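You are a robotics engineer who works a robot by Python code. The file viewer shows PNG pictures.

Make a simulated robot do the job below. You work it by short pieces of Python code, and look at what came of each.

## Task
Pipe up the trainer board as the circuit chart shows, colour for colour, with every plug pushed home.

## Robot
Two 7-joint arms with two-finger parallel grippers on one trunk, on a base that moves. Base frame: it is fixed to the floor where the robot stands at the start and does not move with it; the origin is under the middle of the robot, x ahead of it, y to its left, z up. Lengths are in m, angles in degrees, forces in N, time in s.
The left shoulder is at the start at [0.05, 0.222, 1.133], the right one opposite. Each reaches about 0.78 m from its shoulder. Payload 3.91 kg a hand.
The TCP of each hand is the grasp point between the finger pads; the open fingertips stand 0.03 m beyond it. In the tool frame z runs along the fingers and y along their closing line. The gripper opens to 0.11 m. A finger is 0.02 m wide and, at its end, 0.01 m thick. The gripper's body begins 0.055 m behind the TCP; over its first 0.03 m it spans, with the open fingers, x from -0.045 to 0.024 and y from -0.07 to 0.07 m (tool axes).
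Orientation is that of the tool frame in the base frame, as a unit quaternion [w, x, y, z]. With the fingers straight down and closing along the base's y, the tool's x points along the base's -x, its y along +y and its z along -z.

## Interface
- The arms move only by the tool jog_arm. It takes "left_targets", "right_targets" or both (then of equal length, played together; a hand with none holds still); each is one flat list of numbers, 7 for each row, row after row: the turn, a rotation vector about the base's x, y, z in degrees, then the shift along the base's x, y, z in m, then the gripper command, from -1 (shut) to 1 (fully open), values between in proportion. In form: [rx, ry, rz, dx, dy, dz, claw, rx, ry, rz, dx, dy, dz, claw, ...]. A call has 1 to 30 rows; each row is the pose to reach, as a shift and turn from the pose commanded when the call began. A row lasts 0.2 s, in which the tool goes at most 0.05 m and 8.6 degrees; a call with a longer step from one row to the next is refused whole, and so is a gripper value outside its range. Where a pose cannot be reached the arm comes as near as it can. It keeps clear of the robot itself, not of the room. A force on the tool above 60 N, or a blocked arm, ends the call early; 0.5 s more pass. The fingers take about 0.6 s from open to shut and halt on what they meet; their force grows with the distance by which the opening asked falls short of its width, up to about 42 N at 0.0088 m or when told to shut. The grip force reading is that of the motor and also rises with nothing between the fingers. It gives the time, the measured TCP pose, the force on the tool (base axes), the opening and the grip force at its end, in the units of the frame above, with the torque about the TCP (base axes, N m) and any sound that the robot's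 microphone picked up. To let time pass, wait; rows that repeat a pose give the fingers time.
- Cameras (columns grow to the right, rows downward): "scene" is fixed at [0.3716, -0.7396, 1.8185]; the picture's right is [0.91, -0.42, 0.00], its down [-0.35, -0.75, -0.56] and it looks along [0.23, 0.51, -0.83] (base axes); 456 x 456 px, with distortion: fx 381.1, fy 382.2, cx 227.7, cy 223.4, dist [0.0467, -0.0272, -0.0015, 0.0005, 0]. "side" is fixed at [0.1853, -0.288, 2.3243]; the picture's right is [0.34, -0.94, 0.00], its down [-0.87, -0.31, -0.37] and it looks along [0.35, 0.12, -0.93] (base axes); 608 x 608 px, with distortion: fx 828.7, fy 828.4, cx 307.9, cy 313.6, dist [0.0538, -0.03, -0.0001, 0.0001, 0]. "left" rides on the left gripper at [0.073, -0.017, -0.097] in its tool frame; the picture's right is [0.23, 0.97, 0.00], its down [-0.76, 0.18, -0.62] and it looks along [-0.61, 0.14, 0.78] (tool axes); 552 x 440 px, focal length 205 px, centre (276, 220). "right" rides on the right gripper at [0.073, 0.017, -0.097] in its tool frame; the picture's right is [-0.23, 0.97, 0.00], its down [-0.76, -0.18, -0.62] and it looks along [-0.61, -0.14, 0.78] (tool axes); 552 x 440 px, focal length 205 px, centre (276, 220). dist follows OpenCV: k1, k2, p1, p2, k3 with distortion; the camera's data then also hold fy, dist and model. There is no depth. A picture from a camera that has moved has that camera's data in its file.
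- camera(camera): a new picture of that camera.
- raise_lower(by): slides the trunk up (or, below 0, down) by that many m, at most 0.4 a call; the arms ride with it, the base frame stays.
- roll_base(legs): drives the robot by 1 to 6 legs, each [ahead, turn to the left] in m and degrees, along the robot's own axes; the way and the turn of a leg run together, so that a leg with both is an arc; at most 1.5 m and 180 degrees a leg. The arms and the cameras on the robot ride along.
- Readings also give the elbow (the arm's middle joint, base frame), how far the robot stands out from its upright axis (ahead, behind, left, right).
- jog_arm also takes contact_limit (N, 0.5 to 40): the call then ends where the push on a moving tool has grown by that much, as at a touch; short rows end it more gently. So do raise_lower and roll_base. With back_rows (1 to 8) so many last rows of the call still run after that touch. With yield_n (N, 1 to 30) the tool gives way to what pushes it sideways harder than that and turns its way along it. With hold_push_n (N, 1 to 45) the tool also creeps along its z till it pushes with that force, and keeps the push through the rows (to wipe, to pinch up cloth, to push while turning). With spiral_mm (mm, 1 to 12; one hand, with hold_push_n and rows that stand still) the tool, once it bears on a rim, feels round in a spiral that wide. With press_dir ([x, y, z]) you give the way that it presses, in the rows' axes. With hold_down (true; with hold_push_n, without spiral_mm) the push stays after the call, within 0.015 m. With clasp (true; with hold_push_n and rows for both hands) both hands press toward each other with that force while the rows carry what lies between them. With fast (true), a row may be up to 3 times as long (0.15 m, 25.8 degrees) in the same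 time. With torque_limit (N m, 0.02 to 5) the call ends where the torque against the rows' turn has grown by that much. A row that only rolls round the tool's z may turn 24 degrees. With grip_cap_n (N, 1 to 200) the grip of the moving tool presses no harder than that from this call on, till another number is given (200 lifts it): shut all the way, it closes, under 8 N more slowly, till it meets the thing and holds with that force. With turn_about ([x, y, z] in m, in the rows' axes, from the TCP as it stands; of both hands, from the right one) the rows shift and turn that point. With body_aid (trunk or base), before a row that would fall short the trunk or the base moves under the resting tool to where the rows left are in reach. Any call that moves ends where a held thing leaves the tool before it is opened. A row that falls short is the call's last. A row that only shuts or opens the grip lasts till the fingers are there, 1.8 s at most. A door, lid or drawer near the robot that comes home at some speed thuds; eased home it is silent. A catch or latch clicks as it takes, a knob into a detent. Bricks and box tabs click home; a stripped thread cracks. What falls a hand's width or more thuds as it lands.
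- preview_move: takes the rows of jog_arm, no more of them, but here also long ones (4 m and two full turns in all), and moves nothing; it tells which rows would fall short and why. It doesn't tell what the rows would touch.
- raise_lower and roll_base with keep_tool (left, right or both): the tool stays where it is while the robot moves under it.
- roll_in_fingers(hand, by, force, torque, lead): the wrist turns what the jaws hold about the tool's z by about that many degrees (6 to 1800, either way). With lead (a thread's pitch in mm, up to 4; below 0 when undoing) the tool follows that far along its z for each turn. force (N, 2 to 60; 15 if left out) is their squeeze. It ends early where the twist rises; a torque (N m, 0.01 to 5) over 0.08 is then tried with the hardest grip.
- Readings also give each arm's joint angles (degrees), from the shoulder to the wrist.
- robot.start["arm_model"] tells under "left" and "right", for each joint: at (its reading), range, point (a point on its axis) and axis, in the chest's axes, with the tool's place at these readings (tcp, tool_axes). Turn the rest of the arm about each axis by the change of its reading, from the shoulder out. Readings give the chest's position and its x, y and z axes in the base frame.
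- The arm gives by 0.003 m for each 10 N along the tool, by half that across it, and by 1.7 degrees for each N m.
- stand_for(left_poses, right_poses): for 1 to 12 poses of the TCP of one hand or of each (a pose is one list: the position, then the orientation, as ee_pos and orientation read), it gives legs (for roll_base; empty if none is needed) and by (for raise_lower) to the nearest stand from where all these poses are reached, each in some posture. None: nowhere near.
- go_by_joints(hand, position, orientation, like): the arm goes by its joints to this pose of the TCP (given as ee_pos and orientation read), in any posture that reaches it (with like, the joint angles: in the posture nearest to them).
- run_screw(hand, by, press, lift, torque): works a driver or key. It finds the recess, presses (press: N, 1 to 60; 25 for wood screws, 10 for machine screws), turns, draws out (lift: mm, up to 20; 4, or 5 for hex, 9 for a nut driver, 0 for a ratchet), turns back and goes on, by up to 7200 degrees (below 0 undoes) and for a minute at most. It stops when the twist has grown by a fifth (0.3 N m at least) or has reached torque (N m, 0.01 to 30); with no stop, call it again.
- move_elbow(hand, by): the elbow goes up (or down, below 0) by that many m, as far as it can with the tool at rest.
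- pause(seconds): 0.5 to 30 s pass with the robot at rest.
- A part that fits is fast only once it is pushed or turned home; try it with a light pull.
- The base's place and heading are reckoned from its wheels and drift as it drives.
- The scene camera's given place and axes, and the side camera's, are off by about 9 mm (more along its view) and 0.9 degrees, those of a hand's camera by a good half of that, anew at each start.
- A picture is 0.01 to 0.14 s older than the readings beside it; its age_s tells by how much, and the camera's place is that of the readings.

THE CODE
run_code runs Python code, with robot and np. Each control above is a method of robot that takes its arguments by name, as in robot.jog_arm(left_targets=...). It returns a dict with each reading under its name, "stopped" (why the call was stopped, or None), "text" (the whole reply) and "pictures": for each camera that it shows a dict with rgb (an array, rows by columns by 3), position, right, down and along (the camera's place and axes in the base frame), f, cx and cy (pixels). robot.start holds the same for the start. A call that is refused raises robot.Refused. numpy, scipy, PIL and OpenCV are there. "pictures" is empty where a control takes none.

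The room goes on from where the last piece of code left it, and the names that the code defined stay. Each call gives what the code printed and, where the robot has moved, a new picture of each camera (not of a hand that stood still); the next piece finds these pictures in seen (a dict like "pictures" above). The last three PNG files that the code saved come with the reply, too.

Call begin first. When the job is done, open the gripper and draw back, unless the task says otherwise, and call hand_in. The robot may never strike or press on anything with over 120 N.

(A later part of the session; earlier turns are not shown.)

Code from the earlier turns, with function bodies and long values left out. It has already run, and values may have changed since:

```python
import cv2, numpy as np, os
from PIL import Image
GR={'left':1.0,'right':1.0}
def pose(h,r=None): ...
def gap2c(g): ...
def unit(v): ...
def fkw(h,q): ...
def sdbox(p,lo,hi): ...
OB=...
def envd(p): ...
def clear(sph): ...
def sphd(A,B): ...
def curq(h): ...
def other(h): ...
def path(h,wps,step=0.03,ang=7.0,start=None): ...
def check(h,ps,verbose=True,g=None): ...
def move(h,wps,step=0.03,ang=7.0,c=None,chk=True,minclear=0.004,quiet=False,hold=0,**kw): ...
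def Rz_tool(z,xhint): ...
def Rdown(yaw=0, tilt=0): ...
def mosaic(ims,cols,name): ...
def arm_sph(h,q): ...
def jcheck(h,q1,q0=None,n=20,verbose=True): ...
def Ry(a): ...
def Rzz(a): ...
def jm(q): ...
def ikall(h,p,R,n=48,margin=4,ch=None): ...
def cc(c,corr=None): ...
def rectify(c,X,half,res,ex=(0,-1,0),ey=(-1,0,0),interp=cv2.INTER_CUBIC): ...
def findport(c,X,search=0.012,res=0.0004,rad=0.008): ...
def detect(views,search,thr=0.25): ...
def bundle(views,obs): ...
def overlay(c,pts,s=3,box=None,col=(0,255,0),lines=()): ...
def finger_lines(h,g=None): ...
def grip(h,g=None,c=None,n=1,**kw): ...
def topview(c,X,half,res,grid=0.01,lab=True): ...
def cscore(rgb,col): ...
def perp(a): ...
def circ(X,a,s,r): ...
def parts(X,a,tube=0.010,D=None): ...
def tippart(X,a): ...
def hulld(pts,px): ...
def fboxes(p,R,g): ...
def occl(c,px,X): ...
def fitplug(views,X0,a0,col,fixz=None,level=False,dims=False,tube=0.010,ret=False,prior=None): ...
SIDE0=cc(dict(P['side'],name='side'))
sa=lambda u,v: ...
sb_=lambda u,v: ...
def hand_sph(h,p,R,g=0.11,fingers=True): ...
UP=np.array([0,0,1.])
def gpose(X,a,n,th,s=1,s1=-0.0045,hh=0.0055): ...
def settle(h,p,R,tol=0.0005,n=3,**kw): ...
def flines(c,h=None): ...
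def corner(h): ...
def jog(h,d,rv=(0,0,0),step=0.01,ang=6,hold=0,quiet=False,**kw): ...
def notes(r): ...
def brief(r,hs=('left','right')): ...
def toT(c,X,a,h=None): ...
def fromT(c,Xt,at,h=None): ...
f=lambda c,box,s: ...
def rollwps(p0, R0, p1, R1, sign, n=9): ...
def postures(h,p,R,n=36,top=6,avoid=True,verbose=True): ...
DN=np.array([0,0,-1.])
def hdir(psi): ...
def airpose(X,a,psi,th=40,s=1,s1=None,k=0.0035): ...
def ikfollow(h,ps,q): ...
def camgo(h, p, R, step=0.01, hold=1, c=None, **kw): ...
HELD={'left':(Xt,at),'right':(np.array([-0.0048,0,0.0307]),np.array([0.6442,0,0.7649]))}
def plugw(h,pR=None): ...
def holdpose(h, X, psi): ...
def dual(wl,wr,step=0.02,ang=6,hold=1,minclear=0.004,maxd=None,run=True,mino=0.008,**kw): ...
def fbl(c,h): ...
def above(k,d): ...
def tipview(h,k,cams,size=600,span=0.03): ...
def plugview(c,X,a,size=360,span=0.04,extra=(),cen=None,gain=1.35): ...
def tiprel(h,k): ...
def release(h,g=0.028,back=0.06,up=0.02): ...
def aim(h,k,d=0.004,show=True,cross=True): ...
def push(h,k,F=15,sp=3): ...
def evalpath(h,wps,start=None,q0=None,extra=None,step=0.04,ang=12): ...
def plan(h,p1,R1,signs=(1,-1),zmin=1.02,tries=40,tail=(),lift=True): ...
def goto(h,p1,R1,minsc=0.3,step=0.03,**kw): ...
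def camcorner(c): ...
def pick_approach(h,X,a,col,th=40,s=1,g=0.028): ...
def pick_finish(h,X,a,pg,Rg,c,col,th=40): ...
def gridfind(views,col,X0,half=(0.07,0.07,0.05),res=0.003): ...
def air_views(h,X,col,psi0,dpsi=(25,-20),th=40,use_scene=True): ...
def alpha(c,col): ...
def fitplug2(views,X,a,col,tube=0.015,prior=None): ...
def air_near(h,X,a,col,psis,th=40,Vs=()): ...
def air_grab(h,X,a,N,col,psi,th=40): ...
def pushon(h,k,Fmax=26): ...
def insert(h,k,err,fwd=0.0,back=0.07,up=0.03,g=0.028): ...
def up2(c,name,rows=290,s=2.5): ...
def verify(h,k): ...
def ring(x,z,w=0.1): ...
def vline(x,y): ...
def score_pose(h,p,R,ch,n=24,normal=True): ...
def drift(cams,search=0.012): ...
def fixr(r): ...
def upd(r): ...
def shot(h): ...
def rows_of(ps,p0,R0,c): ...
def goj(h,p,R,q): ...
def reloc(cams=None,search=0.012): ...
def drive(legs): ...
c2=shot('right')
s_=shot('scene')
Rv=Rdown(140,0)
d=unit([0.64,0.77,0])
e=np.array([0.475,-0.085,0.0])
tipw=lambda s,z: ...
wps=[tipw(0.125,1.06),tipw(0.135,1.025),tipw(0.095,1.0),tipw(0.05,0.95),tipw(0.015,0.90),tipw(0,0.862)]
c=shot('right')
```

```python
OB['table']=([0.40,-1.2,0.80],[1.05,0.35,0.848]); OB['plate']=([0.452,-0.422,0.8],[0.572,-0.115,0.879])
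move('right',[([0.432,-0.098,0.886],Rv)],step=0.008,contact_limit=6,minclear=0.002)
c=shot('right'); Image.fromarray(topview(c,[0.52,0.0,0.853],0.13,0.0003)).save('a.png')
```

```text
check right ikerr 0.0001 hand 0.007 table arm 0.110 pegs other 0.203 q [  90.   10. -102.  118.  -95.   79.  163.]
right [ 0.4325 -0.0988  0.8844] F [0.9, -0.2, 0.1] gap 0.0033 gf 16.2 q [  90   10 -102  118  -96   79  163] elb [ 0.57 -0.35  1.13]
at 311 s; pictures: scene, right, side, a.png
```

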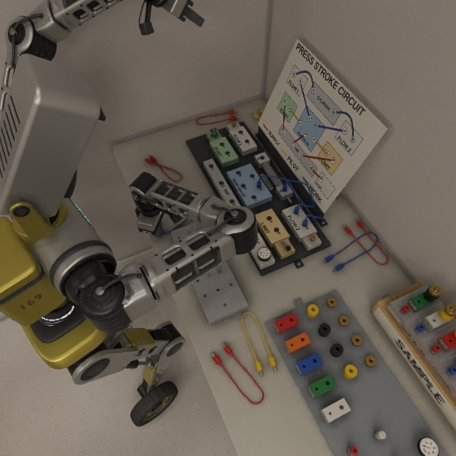

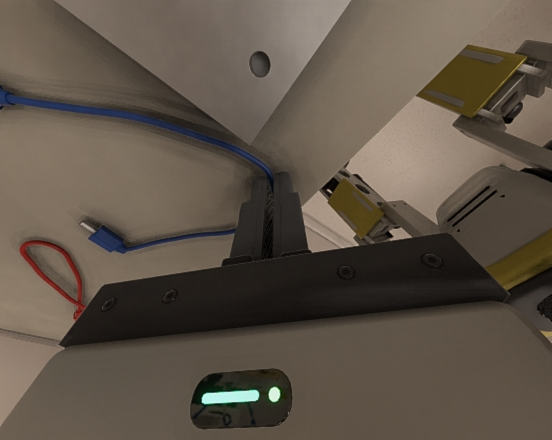

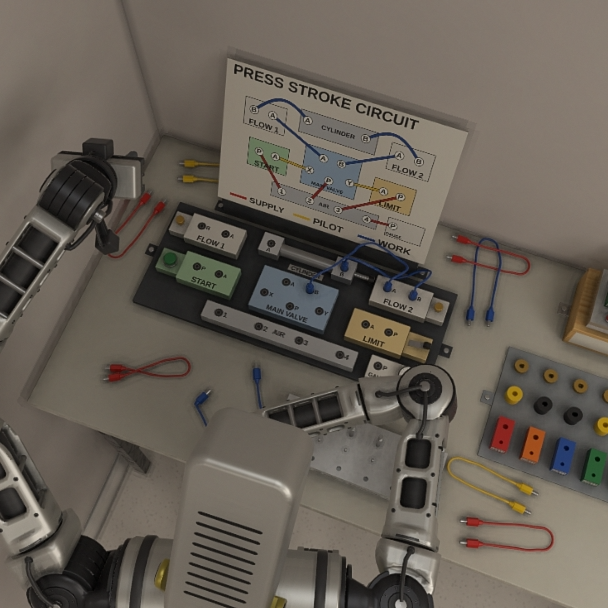

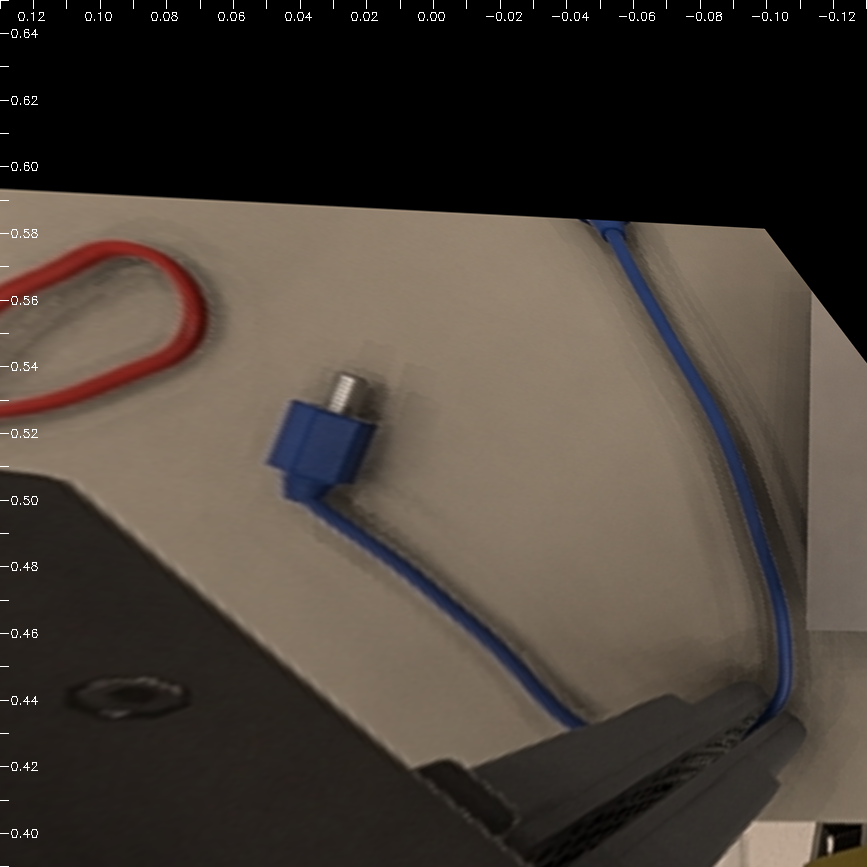

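```python
jog('right',[0,0,-0.003],quiet=True,contact_limit=3)
grip('right',0.014,grip_cap_n=200); jog('right',[0,0,0.04],quiet=True); grip('right',0.03)
def roughpose(X,a,lean,camside):
    # fingers close across a; tool leans by `lean` degrees along a (>0: fingertips toward the tip); camside +1: camera on the tip's side
    a=unit(np.array(a)*[1,1,0]); t=np.radians(lean); z=np.sin(t)*a+np.cos(t)*DN; x=camside*(np.cos(t)*a+np.sin(t)*UP)
    R=np.stack([x,np.cross(z,x),z],1); tipc=np.r_[X[:2],0.8505+0.01*abs(np.sin(t))]+a*0.004*np.sin(t)
    return tipc-0.03*z,R
X=np.array([0.598,-0.044,0.855]); a=unit([0.87,0.48,0])
X,a,rms=fitplug([shot('side')],X,a,'b',level=True,fixz=0.855,tube=0.004); print(X,a,rms)
pg,Rg=roughpose(X,a,10,1); goto('right',pg+[0,0,0.035],Rg,zmin=0.98)
def rough_look(h,X,a,col,lean,camside,tube=0.004):
    c=shot(h); X,a,rms=fitplug([c],X,a,col,level=True,fixz=0.855,tube=tube); print('fit',X,a,round(rms,3))
    pg,Rg=roughpose(X,a,lean,camside); camgo(h,pg+[0,0,0.017],Rg,c=c)
    c=shot(h); X,a,rms=fitplug([c],X,a,col,level=True,fixz=0.855,tube=tube); print('fit',X,a,round(rms,3))
    mosaic([plugview(c,X,a,600,0.05,extra=flines(c))],1,'a.png'); return X,a,*roughpose(X,a,lean,camside),c
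def rough_grab(h,X,a,pg,Rg,c,cap=None):
    camgo(h,pg+[0,0,0.005],Rg,c=c,hold=0,contact_limit=4)
    r=jog(h,[0,0,-0.010],step=0.001,contact_limit=3,quiet=True); c=shot(h); C=camcorner(c); print('corner',C)
    if not r['stopped'] or abs(C[2]-0.8505)>0.004: raise RuntimeError('unexpected touch height')
    Xt,at=toT(c,X,a); Xt[1]=0; at[1]=0
    grip(h,0.018); r=grip(h,c=-1); notes(r); HELD[h]=(Xt,unit(at)); brief(r,[h])
A=rough_look('right',X,a,'b',10,1)
```

```text
[ 0.5932 -0.0481  0.855 ] [0.9126 0.4089 0.    ] 0.09136232890174384
plan right 0.96 {'q': array([ 92,  11, -97,  92, -98,  80,  74]), 'hand': 0.036, 'arm': 0.126, 'other': 0.179, 'body': 0.067, 'jm': 10, 'sg': -1}
right [ 0.5904 -0.0498  0.9169] F [-0.1, 0.1, -0.2] gap 0.03 gf 0.1 q [ 91  11 -97  93 -99  80  74] elb [ 0.57 -0.35  1.14]
fit [ 0.5914 -0.0514  0.855 ] [0.9134 0.4071 0.    ] 0.131
fit [ 0.5925 -0.0506  0.855 ] [0.91   0.4146 0.    ] 0.157
at 320 s; pictures: scene, right, side, a.png
```

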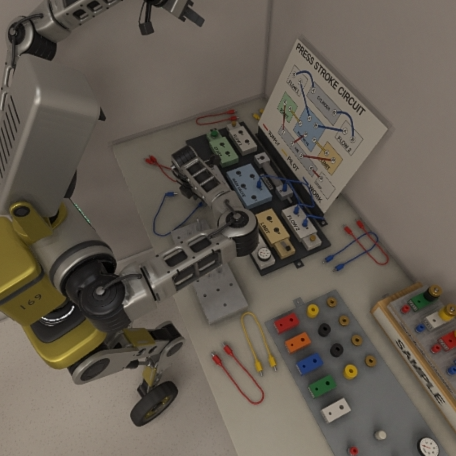

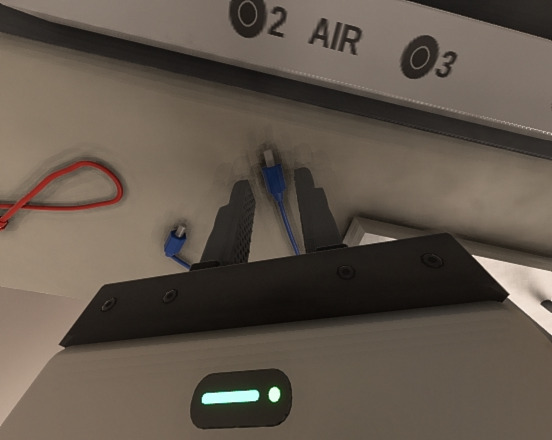

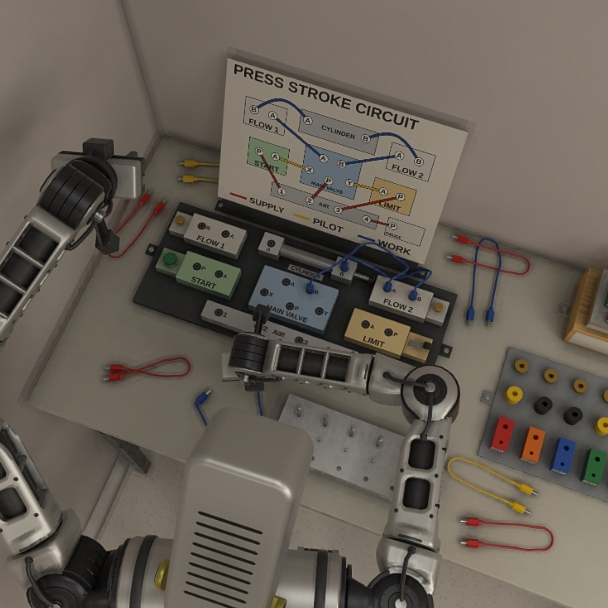

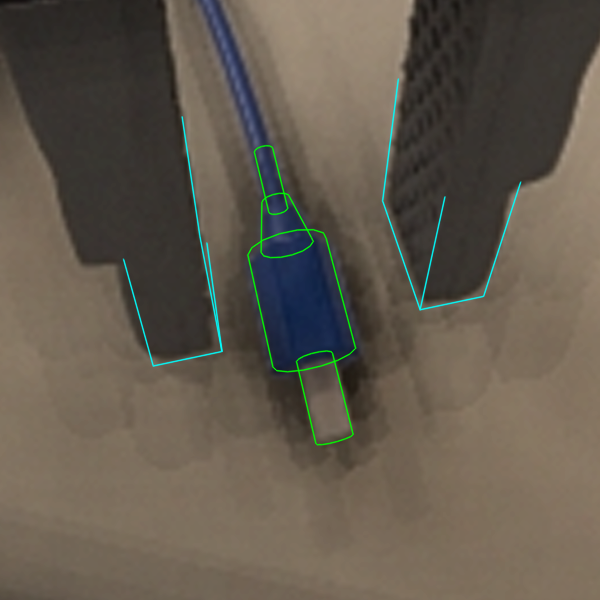

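```python
def laypose(h,X,a):
    Xt,at=HELD[h]; p0,R0=pose(h); a0=R0@at
    dy=np.degrees(np.arctan2(a[1],a[0])-np.arctan2(a0[1],a0[0])); R=Rzz(dy)@R0
    return np.array(X)-R@Xt,R
def laydown(h,g=0.028,up=0.03):
    r=jog(h,[0,0,-0.016],step=0.0016,contact_limit=3,quiet=True); print('touch',corner(h))
    if not r['stopped']: raise RuntimeError('no touch')
    X,a=plugw(h); jog(h,[0,0,0.0005],quiet=True); grip(h,g); HELD[h]=None; jog(h,[0,0,up],quiet=True); return X,a
rough_grab('right',*A)
jog('right',[0,0,0.01],quiet=True)
move('right',[laypose('right',[0.59,0.03,0.865],unit([0.5,0.866,0]))],step=0.012)
X,a=laydown('right'); print(X,a)
a=unit(a*[1,1,0]); X[2]=0.855
pg,Rg=gpose(X,a,UP,40); move('right',[(pg+[0,0,0.03],Rg)],hold=1)
def pick_approach(h,X,a,col,th=40,s=1,tube=0.004):
    c=shot(h); X,a,rms=fitplug([c],X,a,col,level=True,fixz=0.855,tube=tube); print('fit',X,a,round(rms,3))
    s1=0.0078-0.02*np.sin(np.radians(th))
    pg,Rg=gpose(X,a,UP,th,s,s1,0.0045); camgo(h,pg+[0,0,0.012],Rg,c=c)
    c=shot(h); X,a,rms=fitplug([c],X,a,col,level=True,fixz=0.855,tube=tube); print('fit',X,a,round(rms,3))
    pg,Rg=gpose(X,a,UP,th,s,s1,0.0045); print('off',(c['tcp'][0]-pg)*1000)
    if rms>0.2: mosaic([plugview(c,X,a,600,0.05,extra=flines(c))],1,'a.png'); raise RuntimeError('poor fit')
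    return X,a,pg,Rg,c
A=pick_approach('right',X,a,'b'); pick_finish('right',*A,'b')
```

```text
NOTE ["stopped in row 8 (right hand): the force on the tool changed by as much as was asked; the commanded pose now lies on the row's line, as far along as the tool got"]
corner [ 0.585  -0.0548  0.8503]
right [ 0.5874 -0.0533  0.8815] F [-0.1, 0.1, -0.6] gap 0.0133 gf 42.1 q [  88   11 -101   92 -102   76   74] elb [ 0.57 -0.35  1.13]
check right ikerr 0.0000 hand 0.011 table arm 0.104 pegs other 0.215 q [ 87.  -1. -98.  74. -96.  73.  32.]
right [0.5877 0.0272 0.8918] F [-0.1, -0.1, -0.4] gap 0.0133 gf 42.0 q [ 87  -1 -98  74 -96  73  32] elb [ 0.55 -0.29  1.12]
NOTE ["stopped in row 9 (right hand): the force on the tool changed by as much as was asked; the commanded pose now lies on the row's line, as far along as the tool got"]
touch [0.586  0.0219 0.8505]
[0.5903 0.0294 0.8553] [0.5045 0.8634 0.0051]
check right ikerr 0.0000 hand 0.031 table arm 0.049 pegs other 0.213 q [  80.   19. -101.  108. -150.   51.   68.]
right [0.5782 0.0113 0.9058] F [0.1, 0.0, 0.8] gap 0.0285 gf 0.0 q [  78   19  -99  108 -150   52   66] elb [ 0.57 -0.39  1.07]
fit [0.5928 0.031  0.855 ] [0.4797 0.8774 0.    ] 0.056
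fit [0.5921 0.0301 0.855 ] [0.4785 0.8781 0.    ] 0.069
off [ 0.014   1.6327 10.621 ]
NOTE ["stopped in row 9 (right hand): the force on the tool changed by as much as was asked; the commanded pose now lies on the row's line, as far along as the tool got"]
corner [0.5898 0.025  0.85  ] [0.5884 0.0253 0.8491]
fit [0.5921 0.0303 0.856 ] [0.4841 0.875  0.    ] 0.079 s1 -0.0058
held [-0.0017 -0.0005  0.0305] [0.6461 0.0071 0.7632]
right [0.5813 0.0123 0.9076] F [0.0, 0.3, 0.4] gap 0.0135 gf 42.2 q [  79   20 -100  108 -148   50   64] elb [ 0.57 -0.39  1.08]
at 338 s; pictures: scene, right, side, a.png
```

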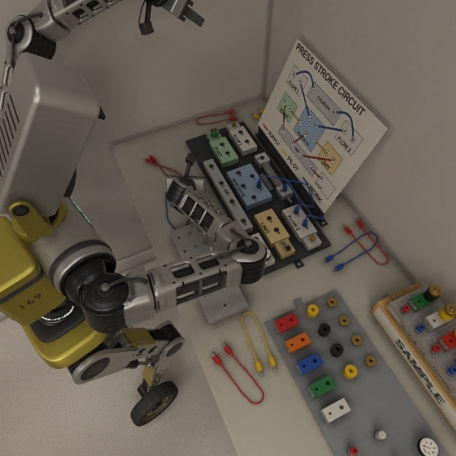

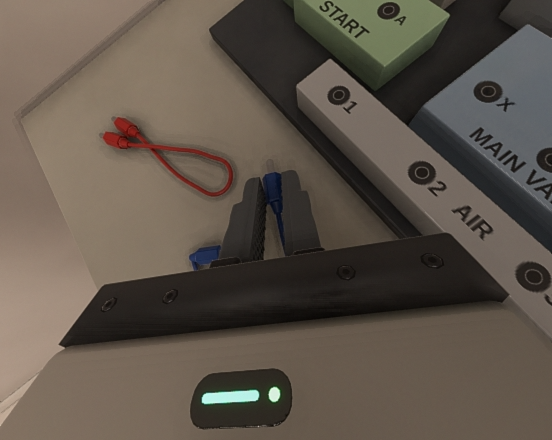

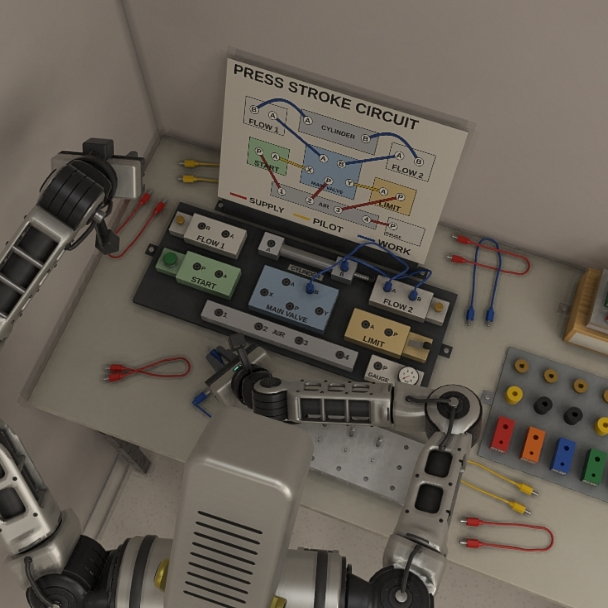

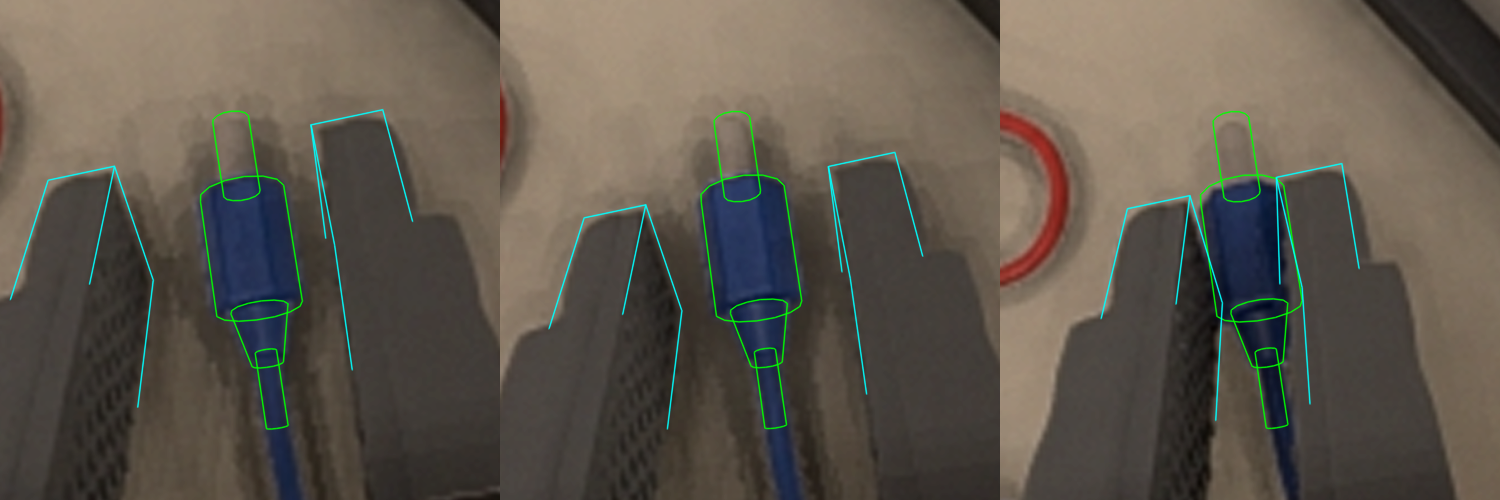

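```python
p,R=pose('right')
move('right',[(p+[-0.01,-0.01,0.12],R),([0.58,-0.03,1.19],Rdown(235,-50))],step=0.02)
goto('right',[0.68,-0.08,1.285],Rdown(35,40),signs=(-1,),step=0.015)
reloc([shot('right')])
GR['left']=gap2c(0.045)
X,a,Vs=air_views('left',[0.725,-0.085,1.005],'b',-8)
```

```text
check right ikerr 0.0000 hand 0.038 pegs arm 0.065 pegs other 0.149 q [ 112.   25.  -78.  110. -103.   70.   53.]
right [ 0.5803 -0.0316  1.1895] F [-0.3, 0.3, -0.2] gap 0.0135 gf 41.7 q [ 112   25  -78  110 -103   70   54] elb [ 0.55 -0.43  1.25]
plan right 0.94 {'q': array([ 125,   19,  -82,   76,  -88,   85, -139]), 'hand': 0.258, 'arm': 0.238, 'other': 0.117, 'body': 0.145, 'jm': 30, 'sg': -1}
right [ 0.681  -0.0796  1.2838] F [-0.6, -0.4, 0.1] gap 0.0135 gf 42.2 q [ 124   19  -81   76  -89   86 -139] elb [ 0.53 -0.4   1.3 ]
drift n 3 shift mm [-1.4064 -1.9315] turn -0.02 res [0.9 0.1 0.8]
plan left 0.82 {'q': array([ 120,   22, -113,  115, -110,   55, -100]), 'hand': 0.1, 'arm': 0.034, 'other': 0.052, 'body': 0.153, 'jm': 28, 'sg': 1}
left [ 0.6111 -0.0703  1.0381] F [0.5, 0.2, -0.7] gap 0.0455 gf 0.1 q [ 120   22 -112  115 -110   56 -100] elb [0.37 0.19 1.27]
grid [ 0.736 -0.08   1.006] 0.6892652029490669
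[ 0.7327 -0.0796  1.0039] [-0.1421 -0.0113 -0.9898] 0.2795014532850396
at 359 s; pictures: scene, right, left, side, a.png
```

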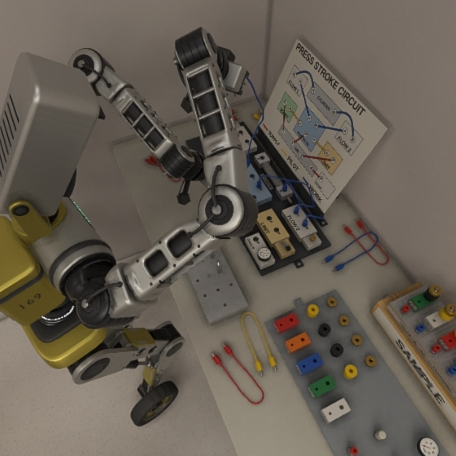

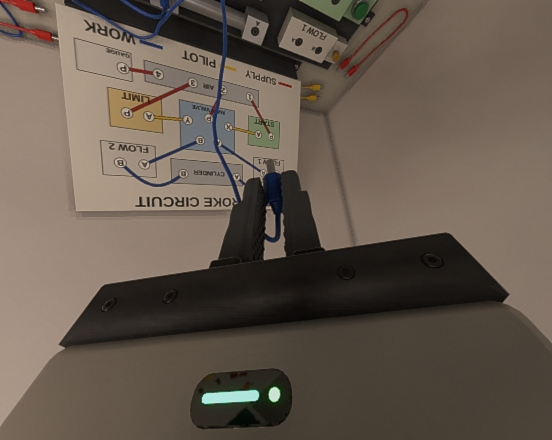

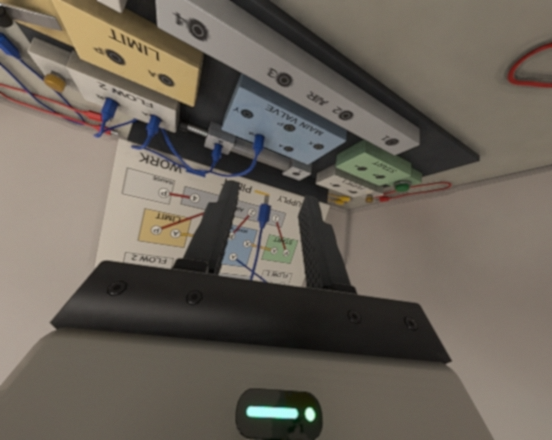

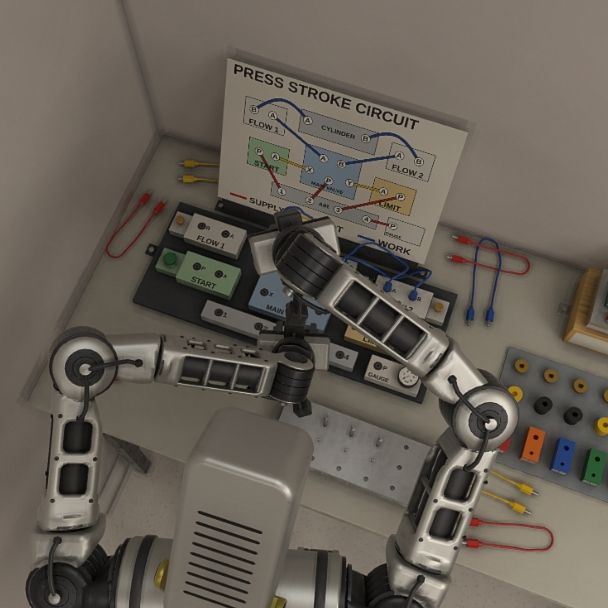

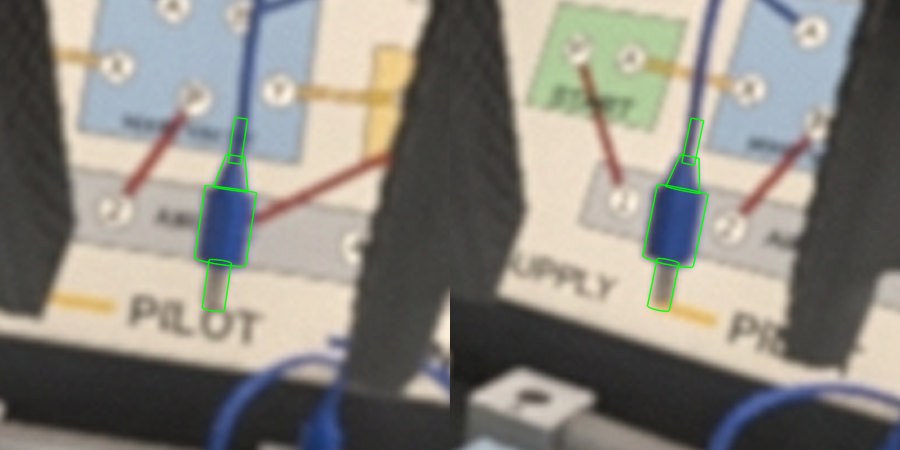

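```python
X,a,N=air_near('left',X,a,'b',(24,-30))
air_grab('left',X,a,N,'b',-5)
reloc([shot('left')])
WL=[None,holdpose('left',[0.80,0.02,1.05],-5),holdpose('left',[0.85,0.14,1.0],5),holdpose('left',[0.85,0.15,0.97],8),holdpose('left',above('F1B',0.01),8)]
WR=[holdpose('right',[0.74,-0.17,1.20],35),holdpose('right',[0.80,-0.10,1.13],35),holdpose('right',[0.84,0.0,1.05],32),holdpose('right',[0.85,0.01,1.0],30),holdpose('right',[0.845,0.012,0.975],30)]
dual(WL,WR,run=False)
```

```text
[ 0.7339 -0.0779  1.0037] [ 0.0092  0.0077 -0.9999] 0.23414117268884085
[ 0.7336 -0.0779  1.0039] [ 0.0023  0.0129 -0.9999] 0.12785788150503077
off [ 0.1944  1.569  -0.2967] [ 0.7339 -0.078   1.0038] [ 0.0143  0.0162 -0.9998] 0.15801909749795598
held [ 0.0021 -0.0016  0.0266] [0.6333 0.0187 0.7736] 0.18314438110960785
left [ 0.7177 -0.076   1.0251] F [0.5, 0.1, -0.6] gap 0.0125 gf 42.5 q [ 112   11 -113   87 -104   52 -114] elb [0.41 0.14 1.25]
drift n 10 shift mm [1.5418 1.9321] turn -0.35 res [1.2 0.4 1.9 0.7 0.2 0.3 0.2 0.4 0.6 1.1]
dual ikerr 0.0001 hand 0.025 left knob1 arm 0.064 left lwall between 0.016 dist [0.253 0.156] [  95   18 -114   50  -93   40 -146] [  92    2  -95   47 -108   54 -142]
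at 366 s; pictures: scene, left, side, a.png, b.png
```

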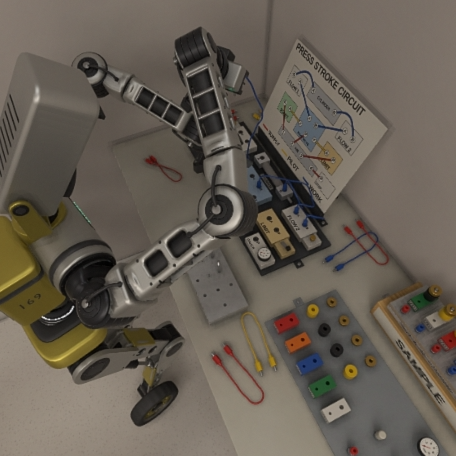

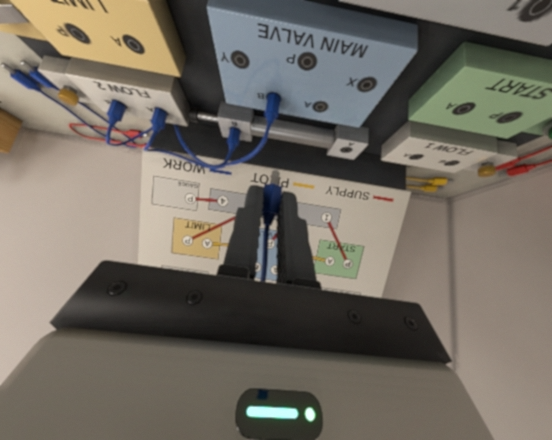

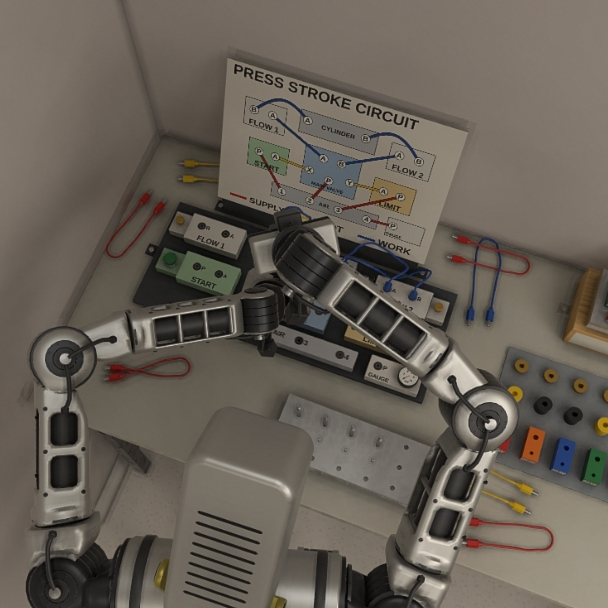

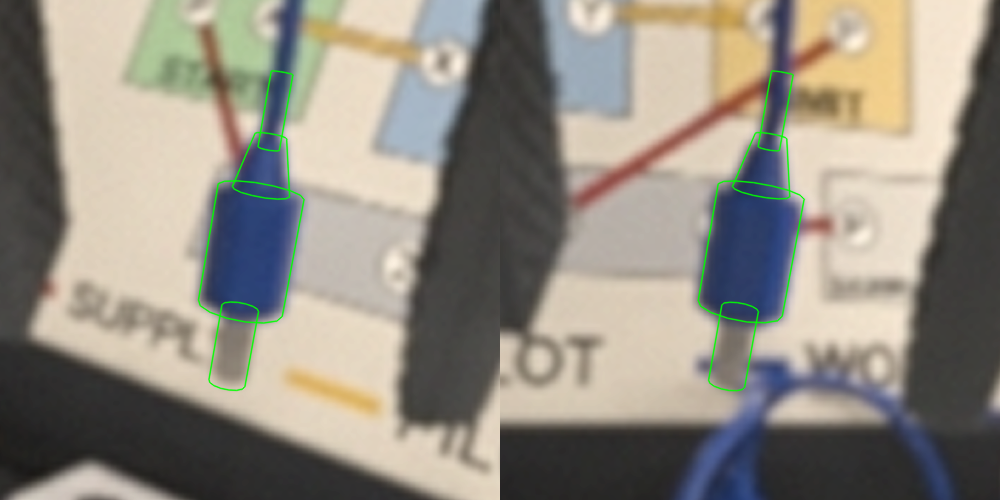

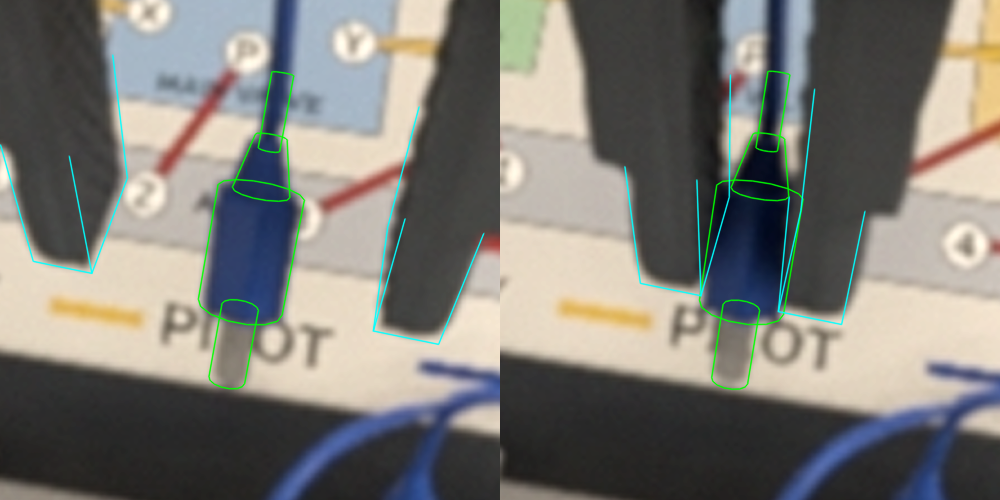

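```python
dual(WL,WR,maxd=0.275,hold=2,step=0.015)
err=aim('left','F1B')
cl,cr=shot('left'),shot('right'); cl['hands']['right']=cr['hands']['right']
mosaic([plugview(cl,*fromT(cr,*HELD['right']),600,span=0.035,extra=fbl(cr,'right')),plugview(cr,*fromT(cr,*HELD['right']),600,span=0.035)],2,'b.png')
```

```text
dual ikerr 0.0001 hand 0.025 left knob1 arm 0.064 left lwall between 0.016 dist [0.255 0.156] [  95   18 -114   50  -93   40 -146] [  92    2  -95   47 -108   54 -142]
left [0.816  0.1535 0.942 ] F [-0.4, -0.3, -0.7] gap 0.012 gf 42.0 q [  94   18 -114   50  -93   41 -146] elb [0.42 0.19 1.15]
right [ 0.8268 -0.0002  0.9974] F [0.1, 1.0, 0.4] gap 0.0135 gf 41.9 q [  92    2  -95   47 -108   54 -142] elb [ 0.56 -0.3   1.15]
port seen off [-0.1813  0.7307  0.    ] 0.64
shift [-0.1859  0.3402 -6.7015] axis [-0.0024 -0.0008 -1.    ]
at 374 s; pictures: scene, right, left, side, a.png, b.png
```

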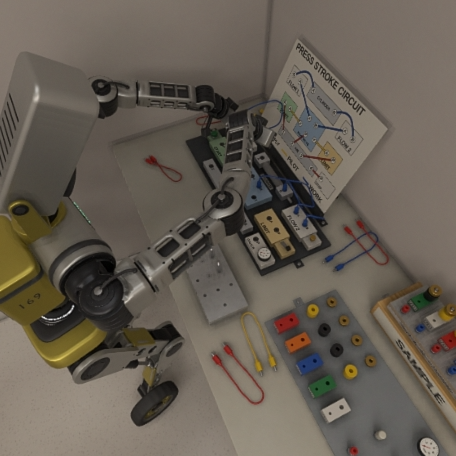

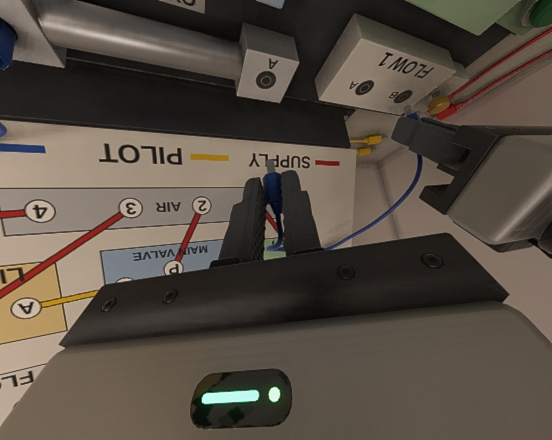

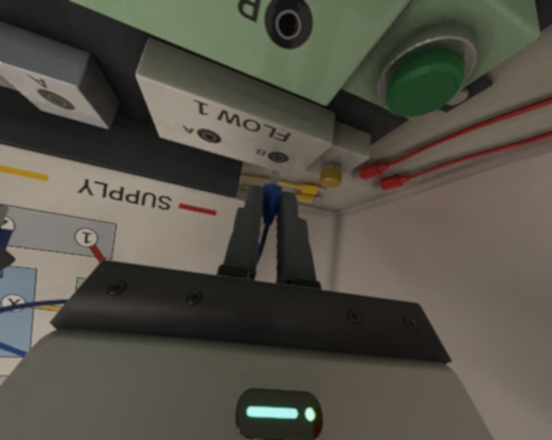

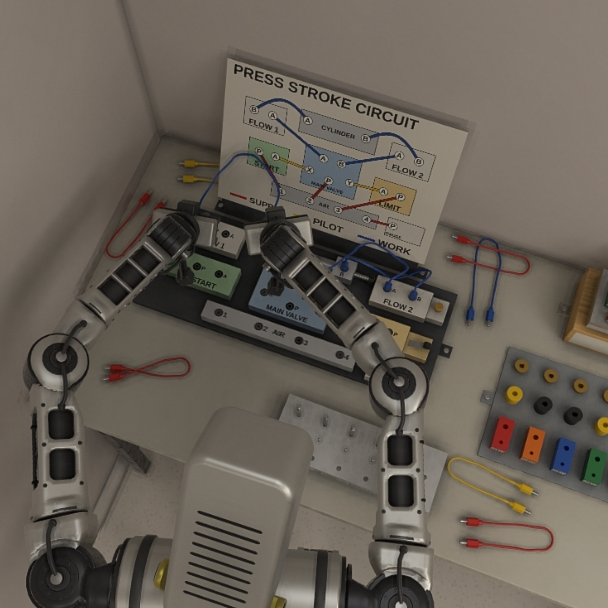

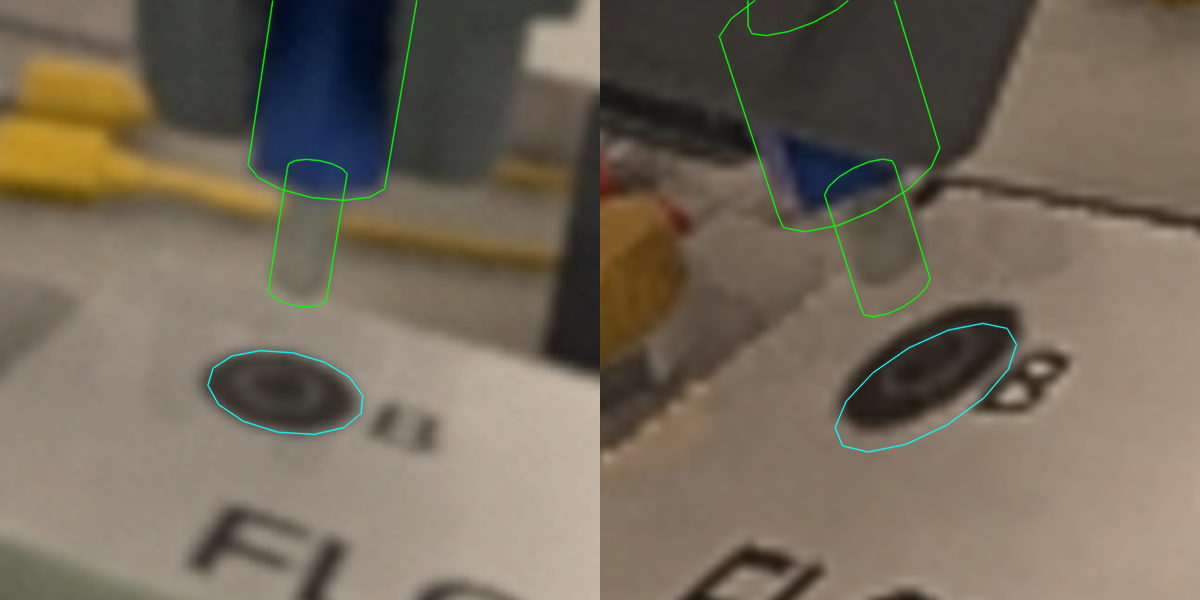

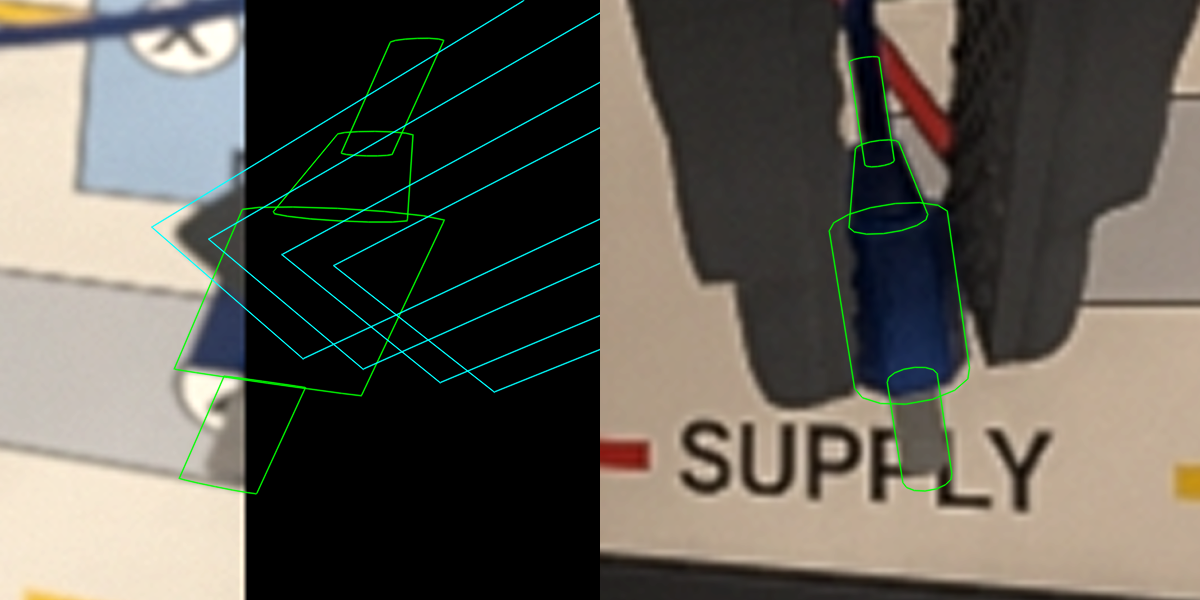

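```python
HELD['right']=(HELD['right'][0]-0.001*HELD['right'][1],HELD['right'][1])
insert('left','F1B',err,0.0005,back=0.06,up=0.02)
move('right',[holdpose('right',above('CA',0.01),28)],step=0.015,hold=2)
err=aim('right','CA')
```

```text
start [1.3599 1.6827 2.2813]
NOTE ['the left tool went since the first touch: [-0.0002, -0.0001, -0.008]', 'heard: snap', 'stopped in row 10 (left hand): it sank and bears again, or is held from two sides; the commanded pose is now the measured one']
after push [  0.6321   1.9131 -12.7523] [-2.7, -2.2, 1.3] 0.0118
verify F1B: depth -12.8, pushed -12.8 at 14.8 N, pulled -12.8 at -3.3 N
check right ikerr 0.0000 hand 0.025 board arm 0.106 pegs other 0.020 q [  87.   -1.  -98.   45. -113.   50. -136.]
right [0.8224 0.0081 0.9397] F [0.2, 0.4, -0.4] gap 0.0135 gf 42.2 q [  87   -1  -98   45 -113   50 -136] elb [ 0.56 -0.29  1.12]
port seen off [ 0.3522 -0.2918  0.    ] 1.06
shift [ 0.9086 -0.5374 -6.916 ] axis [ 0.0032 -0.001  -1.    ]
at 389 s; pictures: scene, right, left, side, a.png
```

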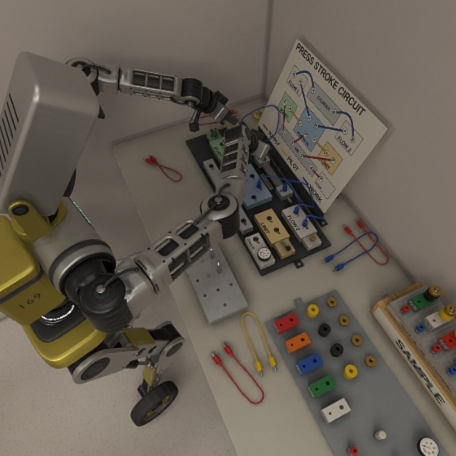

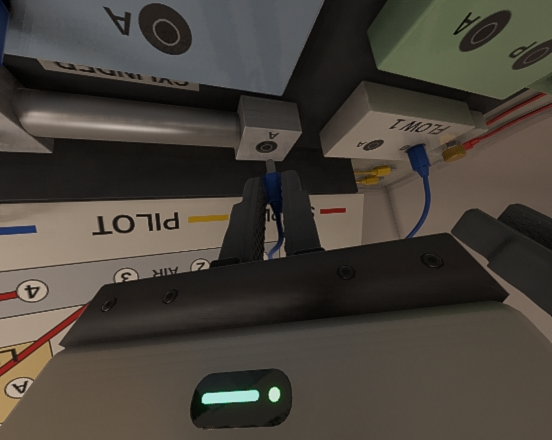

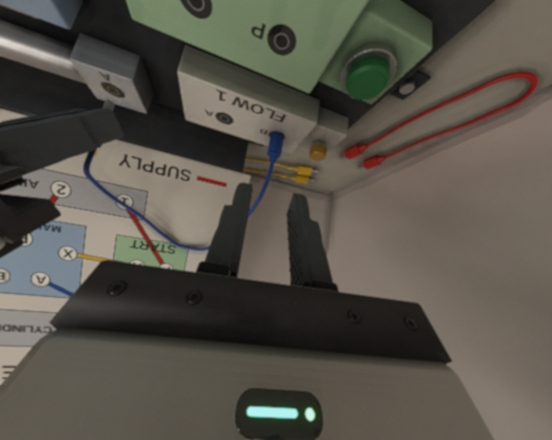

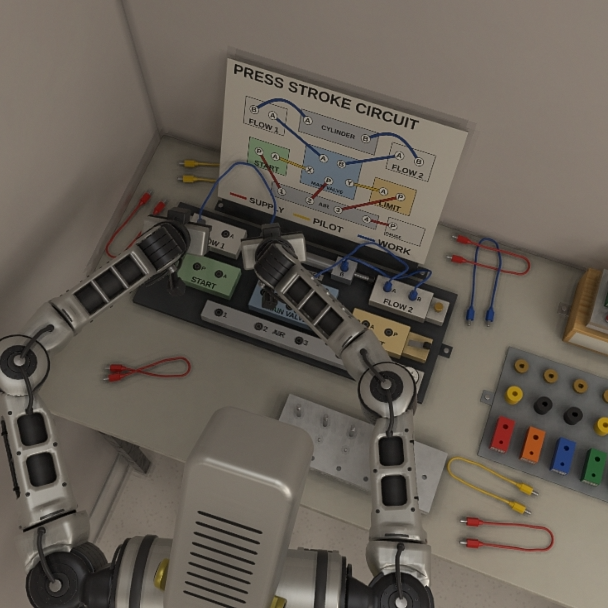

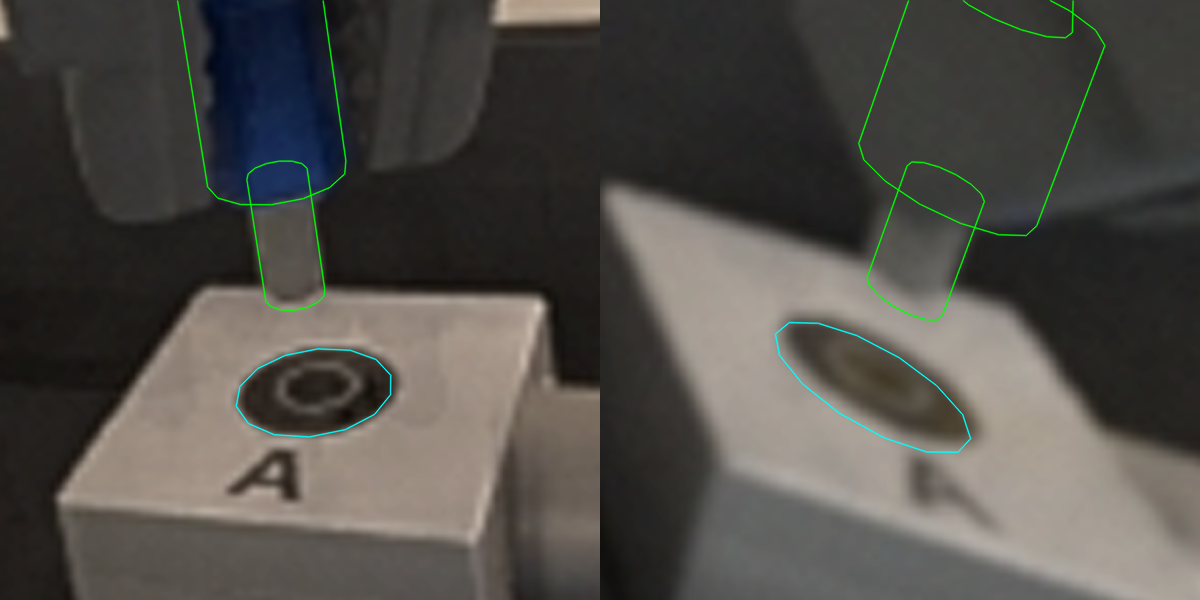

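```python
insert('right','CA',err,0.0,back=0.08,up=0.04)
up2(shot('right'),'a.png')
```

```text
start [ 0.574  -0.3449  1.9513]
NOTE ['the right tool went since the first touch: [-0.0014, -0.0007, -0.0087]', 'heard: snap', 'stopped in row 10 (right hand): it sank and bears again, or is held from two sides; the commanded pose is now the measured one']
after push [ -0.9334   0.4968 -11.4849] [-1.9, -1.2, 1.1] 0.0135
verify CA: depth -11.5, pushed -11.5 at 15.4 N, pulled -11.5 at -4.1 N
at 404 s; pictures: scene, right, side, a.png
```

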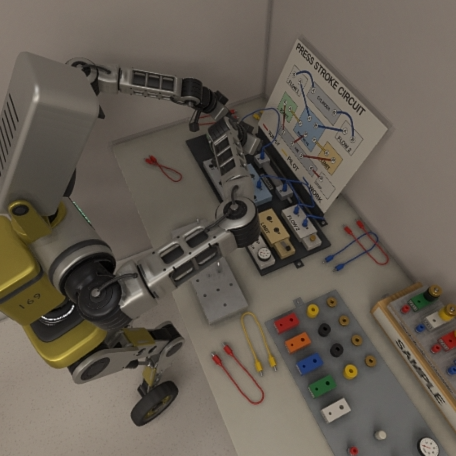

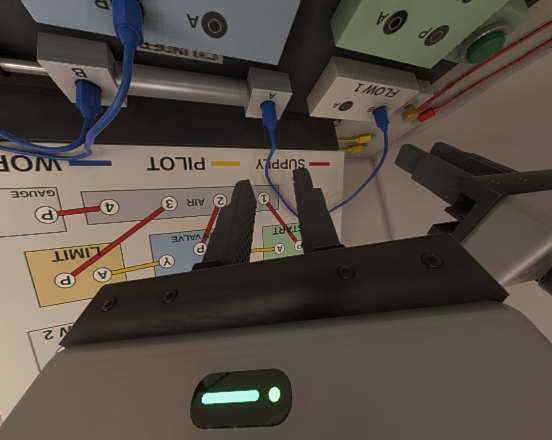

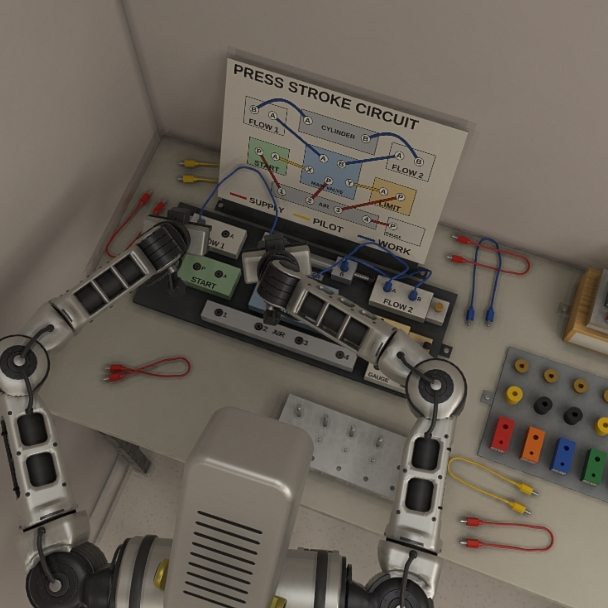

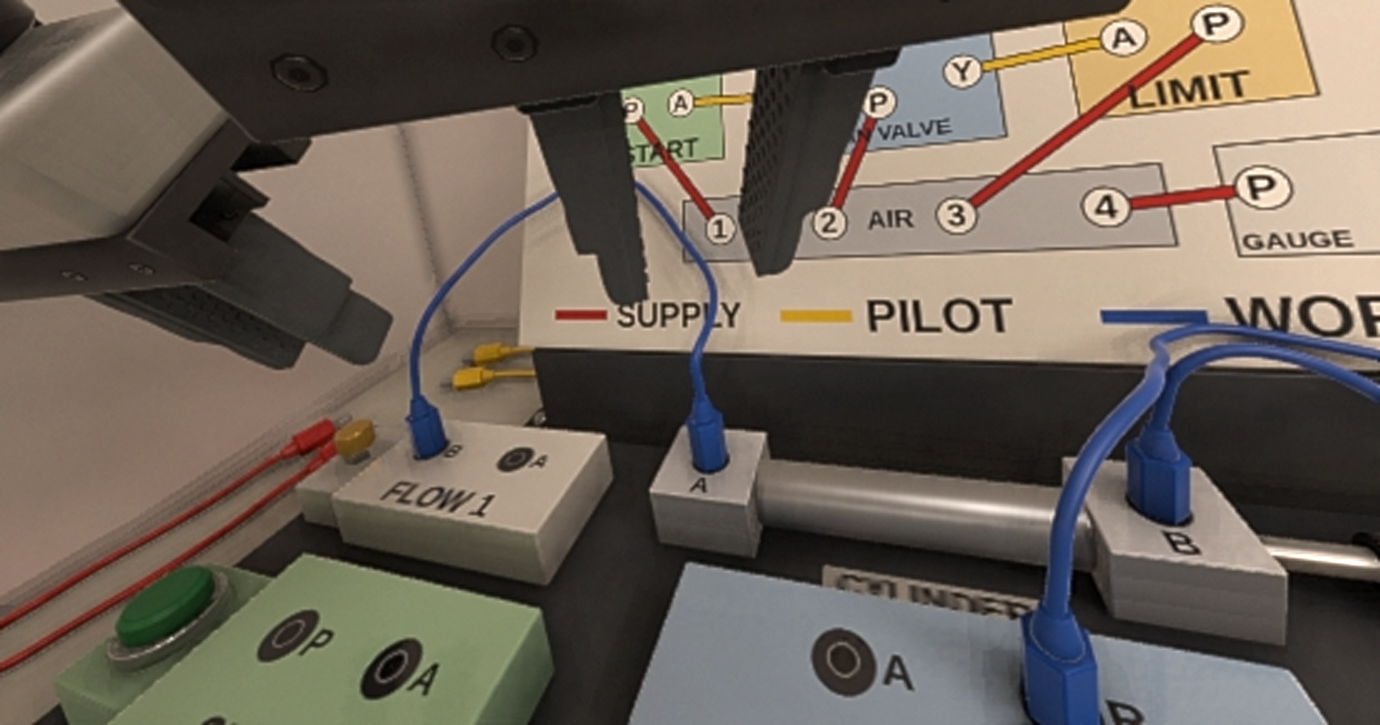

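```python
p,R=pose('right'); move('right',[([0.70,-0.12,1.07],R)],quiet=True)
goto('left',[0.72,0.12,1.12],Rdown(10,35))
X,a,rms=fitplug([SIDE0],[0.845,-0.425,0.855],[-0.93,-0.36,0],'b',level=True,fixz=0.855); print(X,a,rms)
pg,Rg=roughpose(X,a,-20,1); goto('right',pg+[0,0,0.05],Rg,zmin=1.04)
c=shot('right'); Image.fromarray(topview(c,[0.92,-0.41,0.852],0.11,0.0003)).save('b.png')
A=rough_look('right',X,a,'b',-20,1)
```

```text
plan left 0.52 {'q': array([ 121,   29, -113,   79,  -87,   63, -134]), 'hand': 0.096, 'arm': 0.025, 'other': 0.11, 'body': 0.232, 'jm': 27, 'sg': -1}
left [0.7202 0.1187 1.1221] F [-0.1, 0.2, 0.2] gap 0.0277 gf 0.0 q [ 120   30 -111   79  -88   64 -134] elb [0.35 0.23 1.27]
[ 0.8569 -0.424   0.855 ] [-0.9938 -0.1114  0.    ] 0.15547490748541407
plan right 0.96 {'q': array([  93,   52, -101,   66,  -93,   64, -155]), 'hand': 0.045, 'arm': 0.147, 'other': 0.124, 'body': 0.208, 'jm': 14, 'sg': 1}
right [ 0.8488 -0.4249  0.9323] F [0.6, -0.4, -0.5] gap 0.0283 gf 0.2 q [  93   52 -101   66  -93   65 -155] elb [ 0.53 -0.55  1.15]
fit [ 0.8542 -0.4221  0.855 ] [-0.9947 -0.1031  0.    ] 0.218
fit [ 0.8546 -0.4227  0.855 ] [-0.9939 -0.1105  0.    ] 0.273
at 415 s; pictures: scene, right, left, side, b.png, a.png
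```

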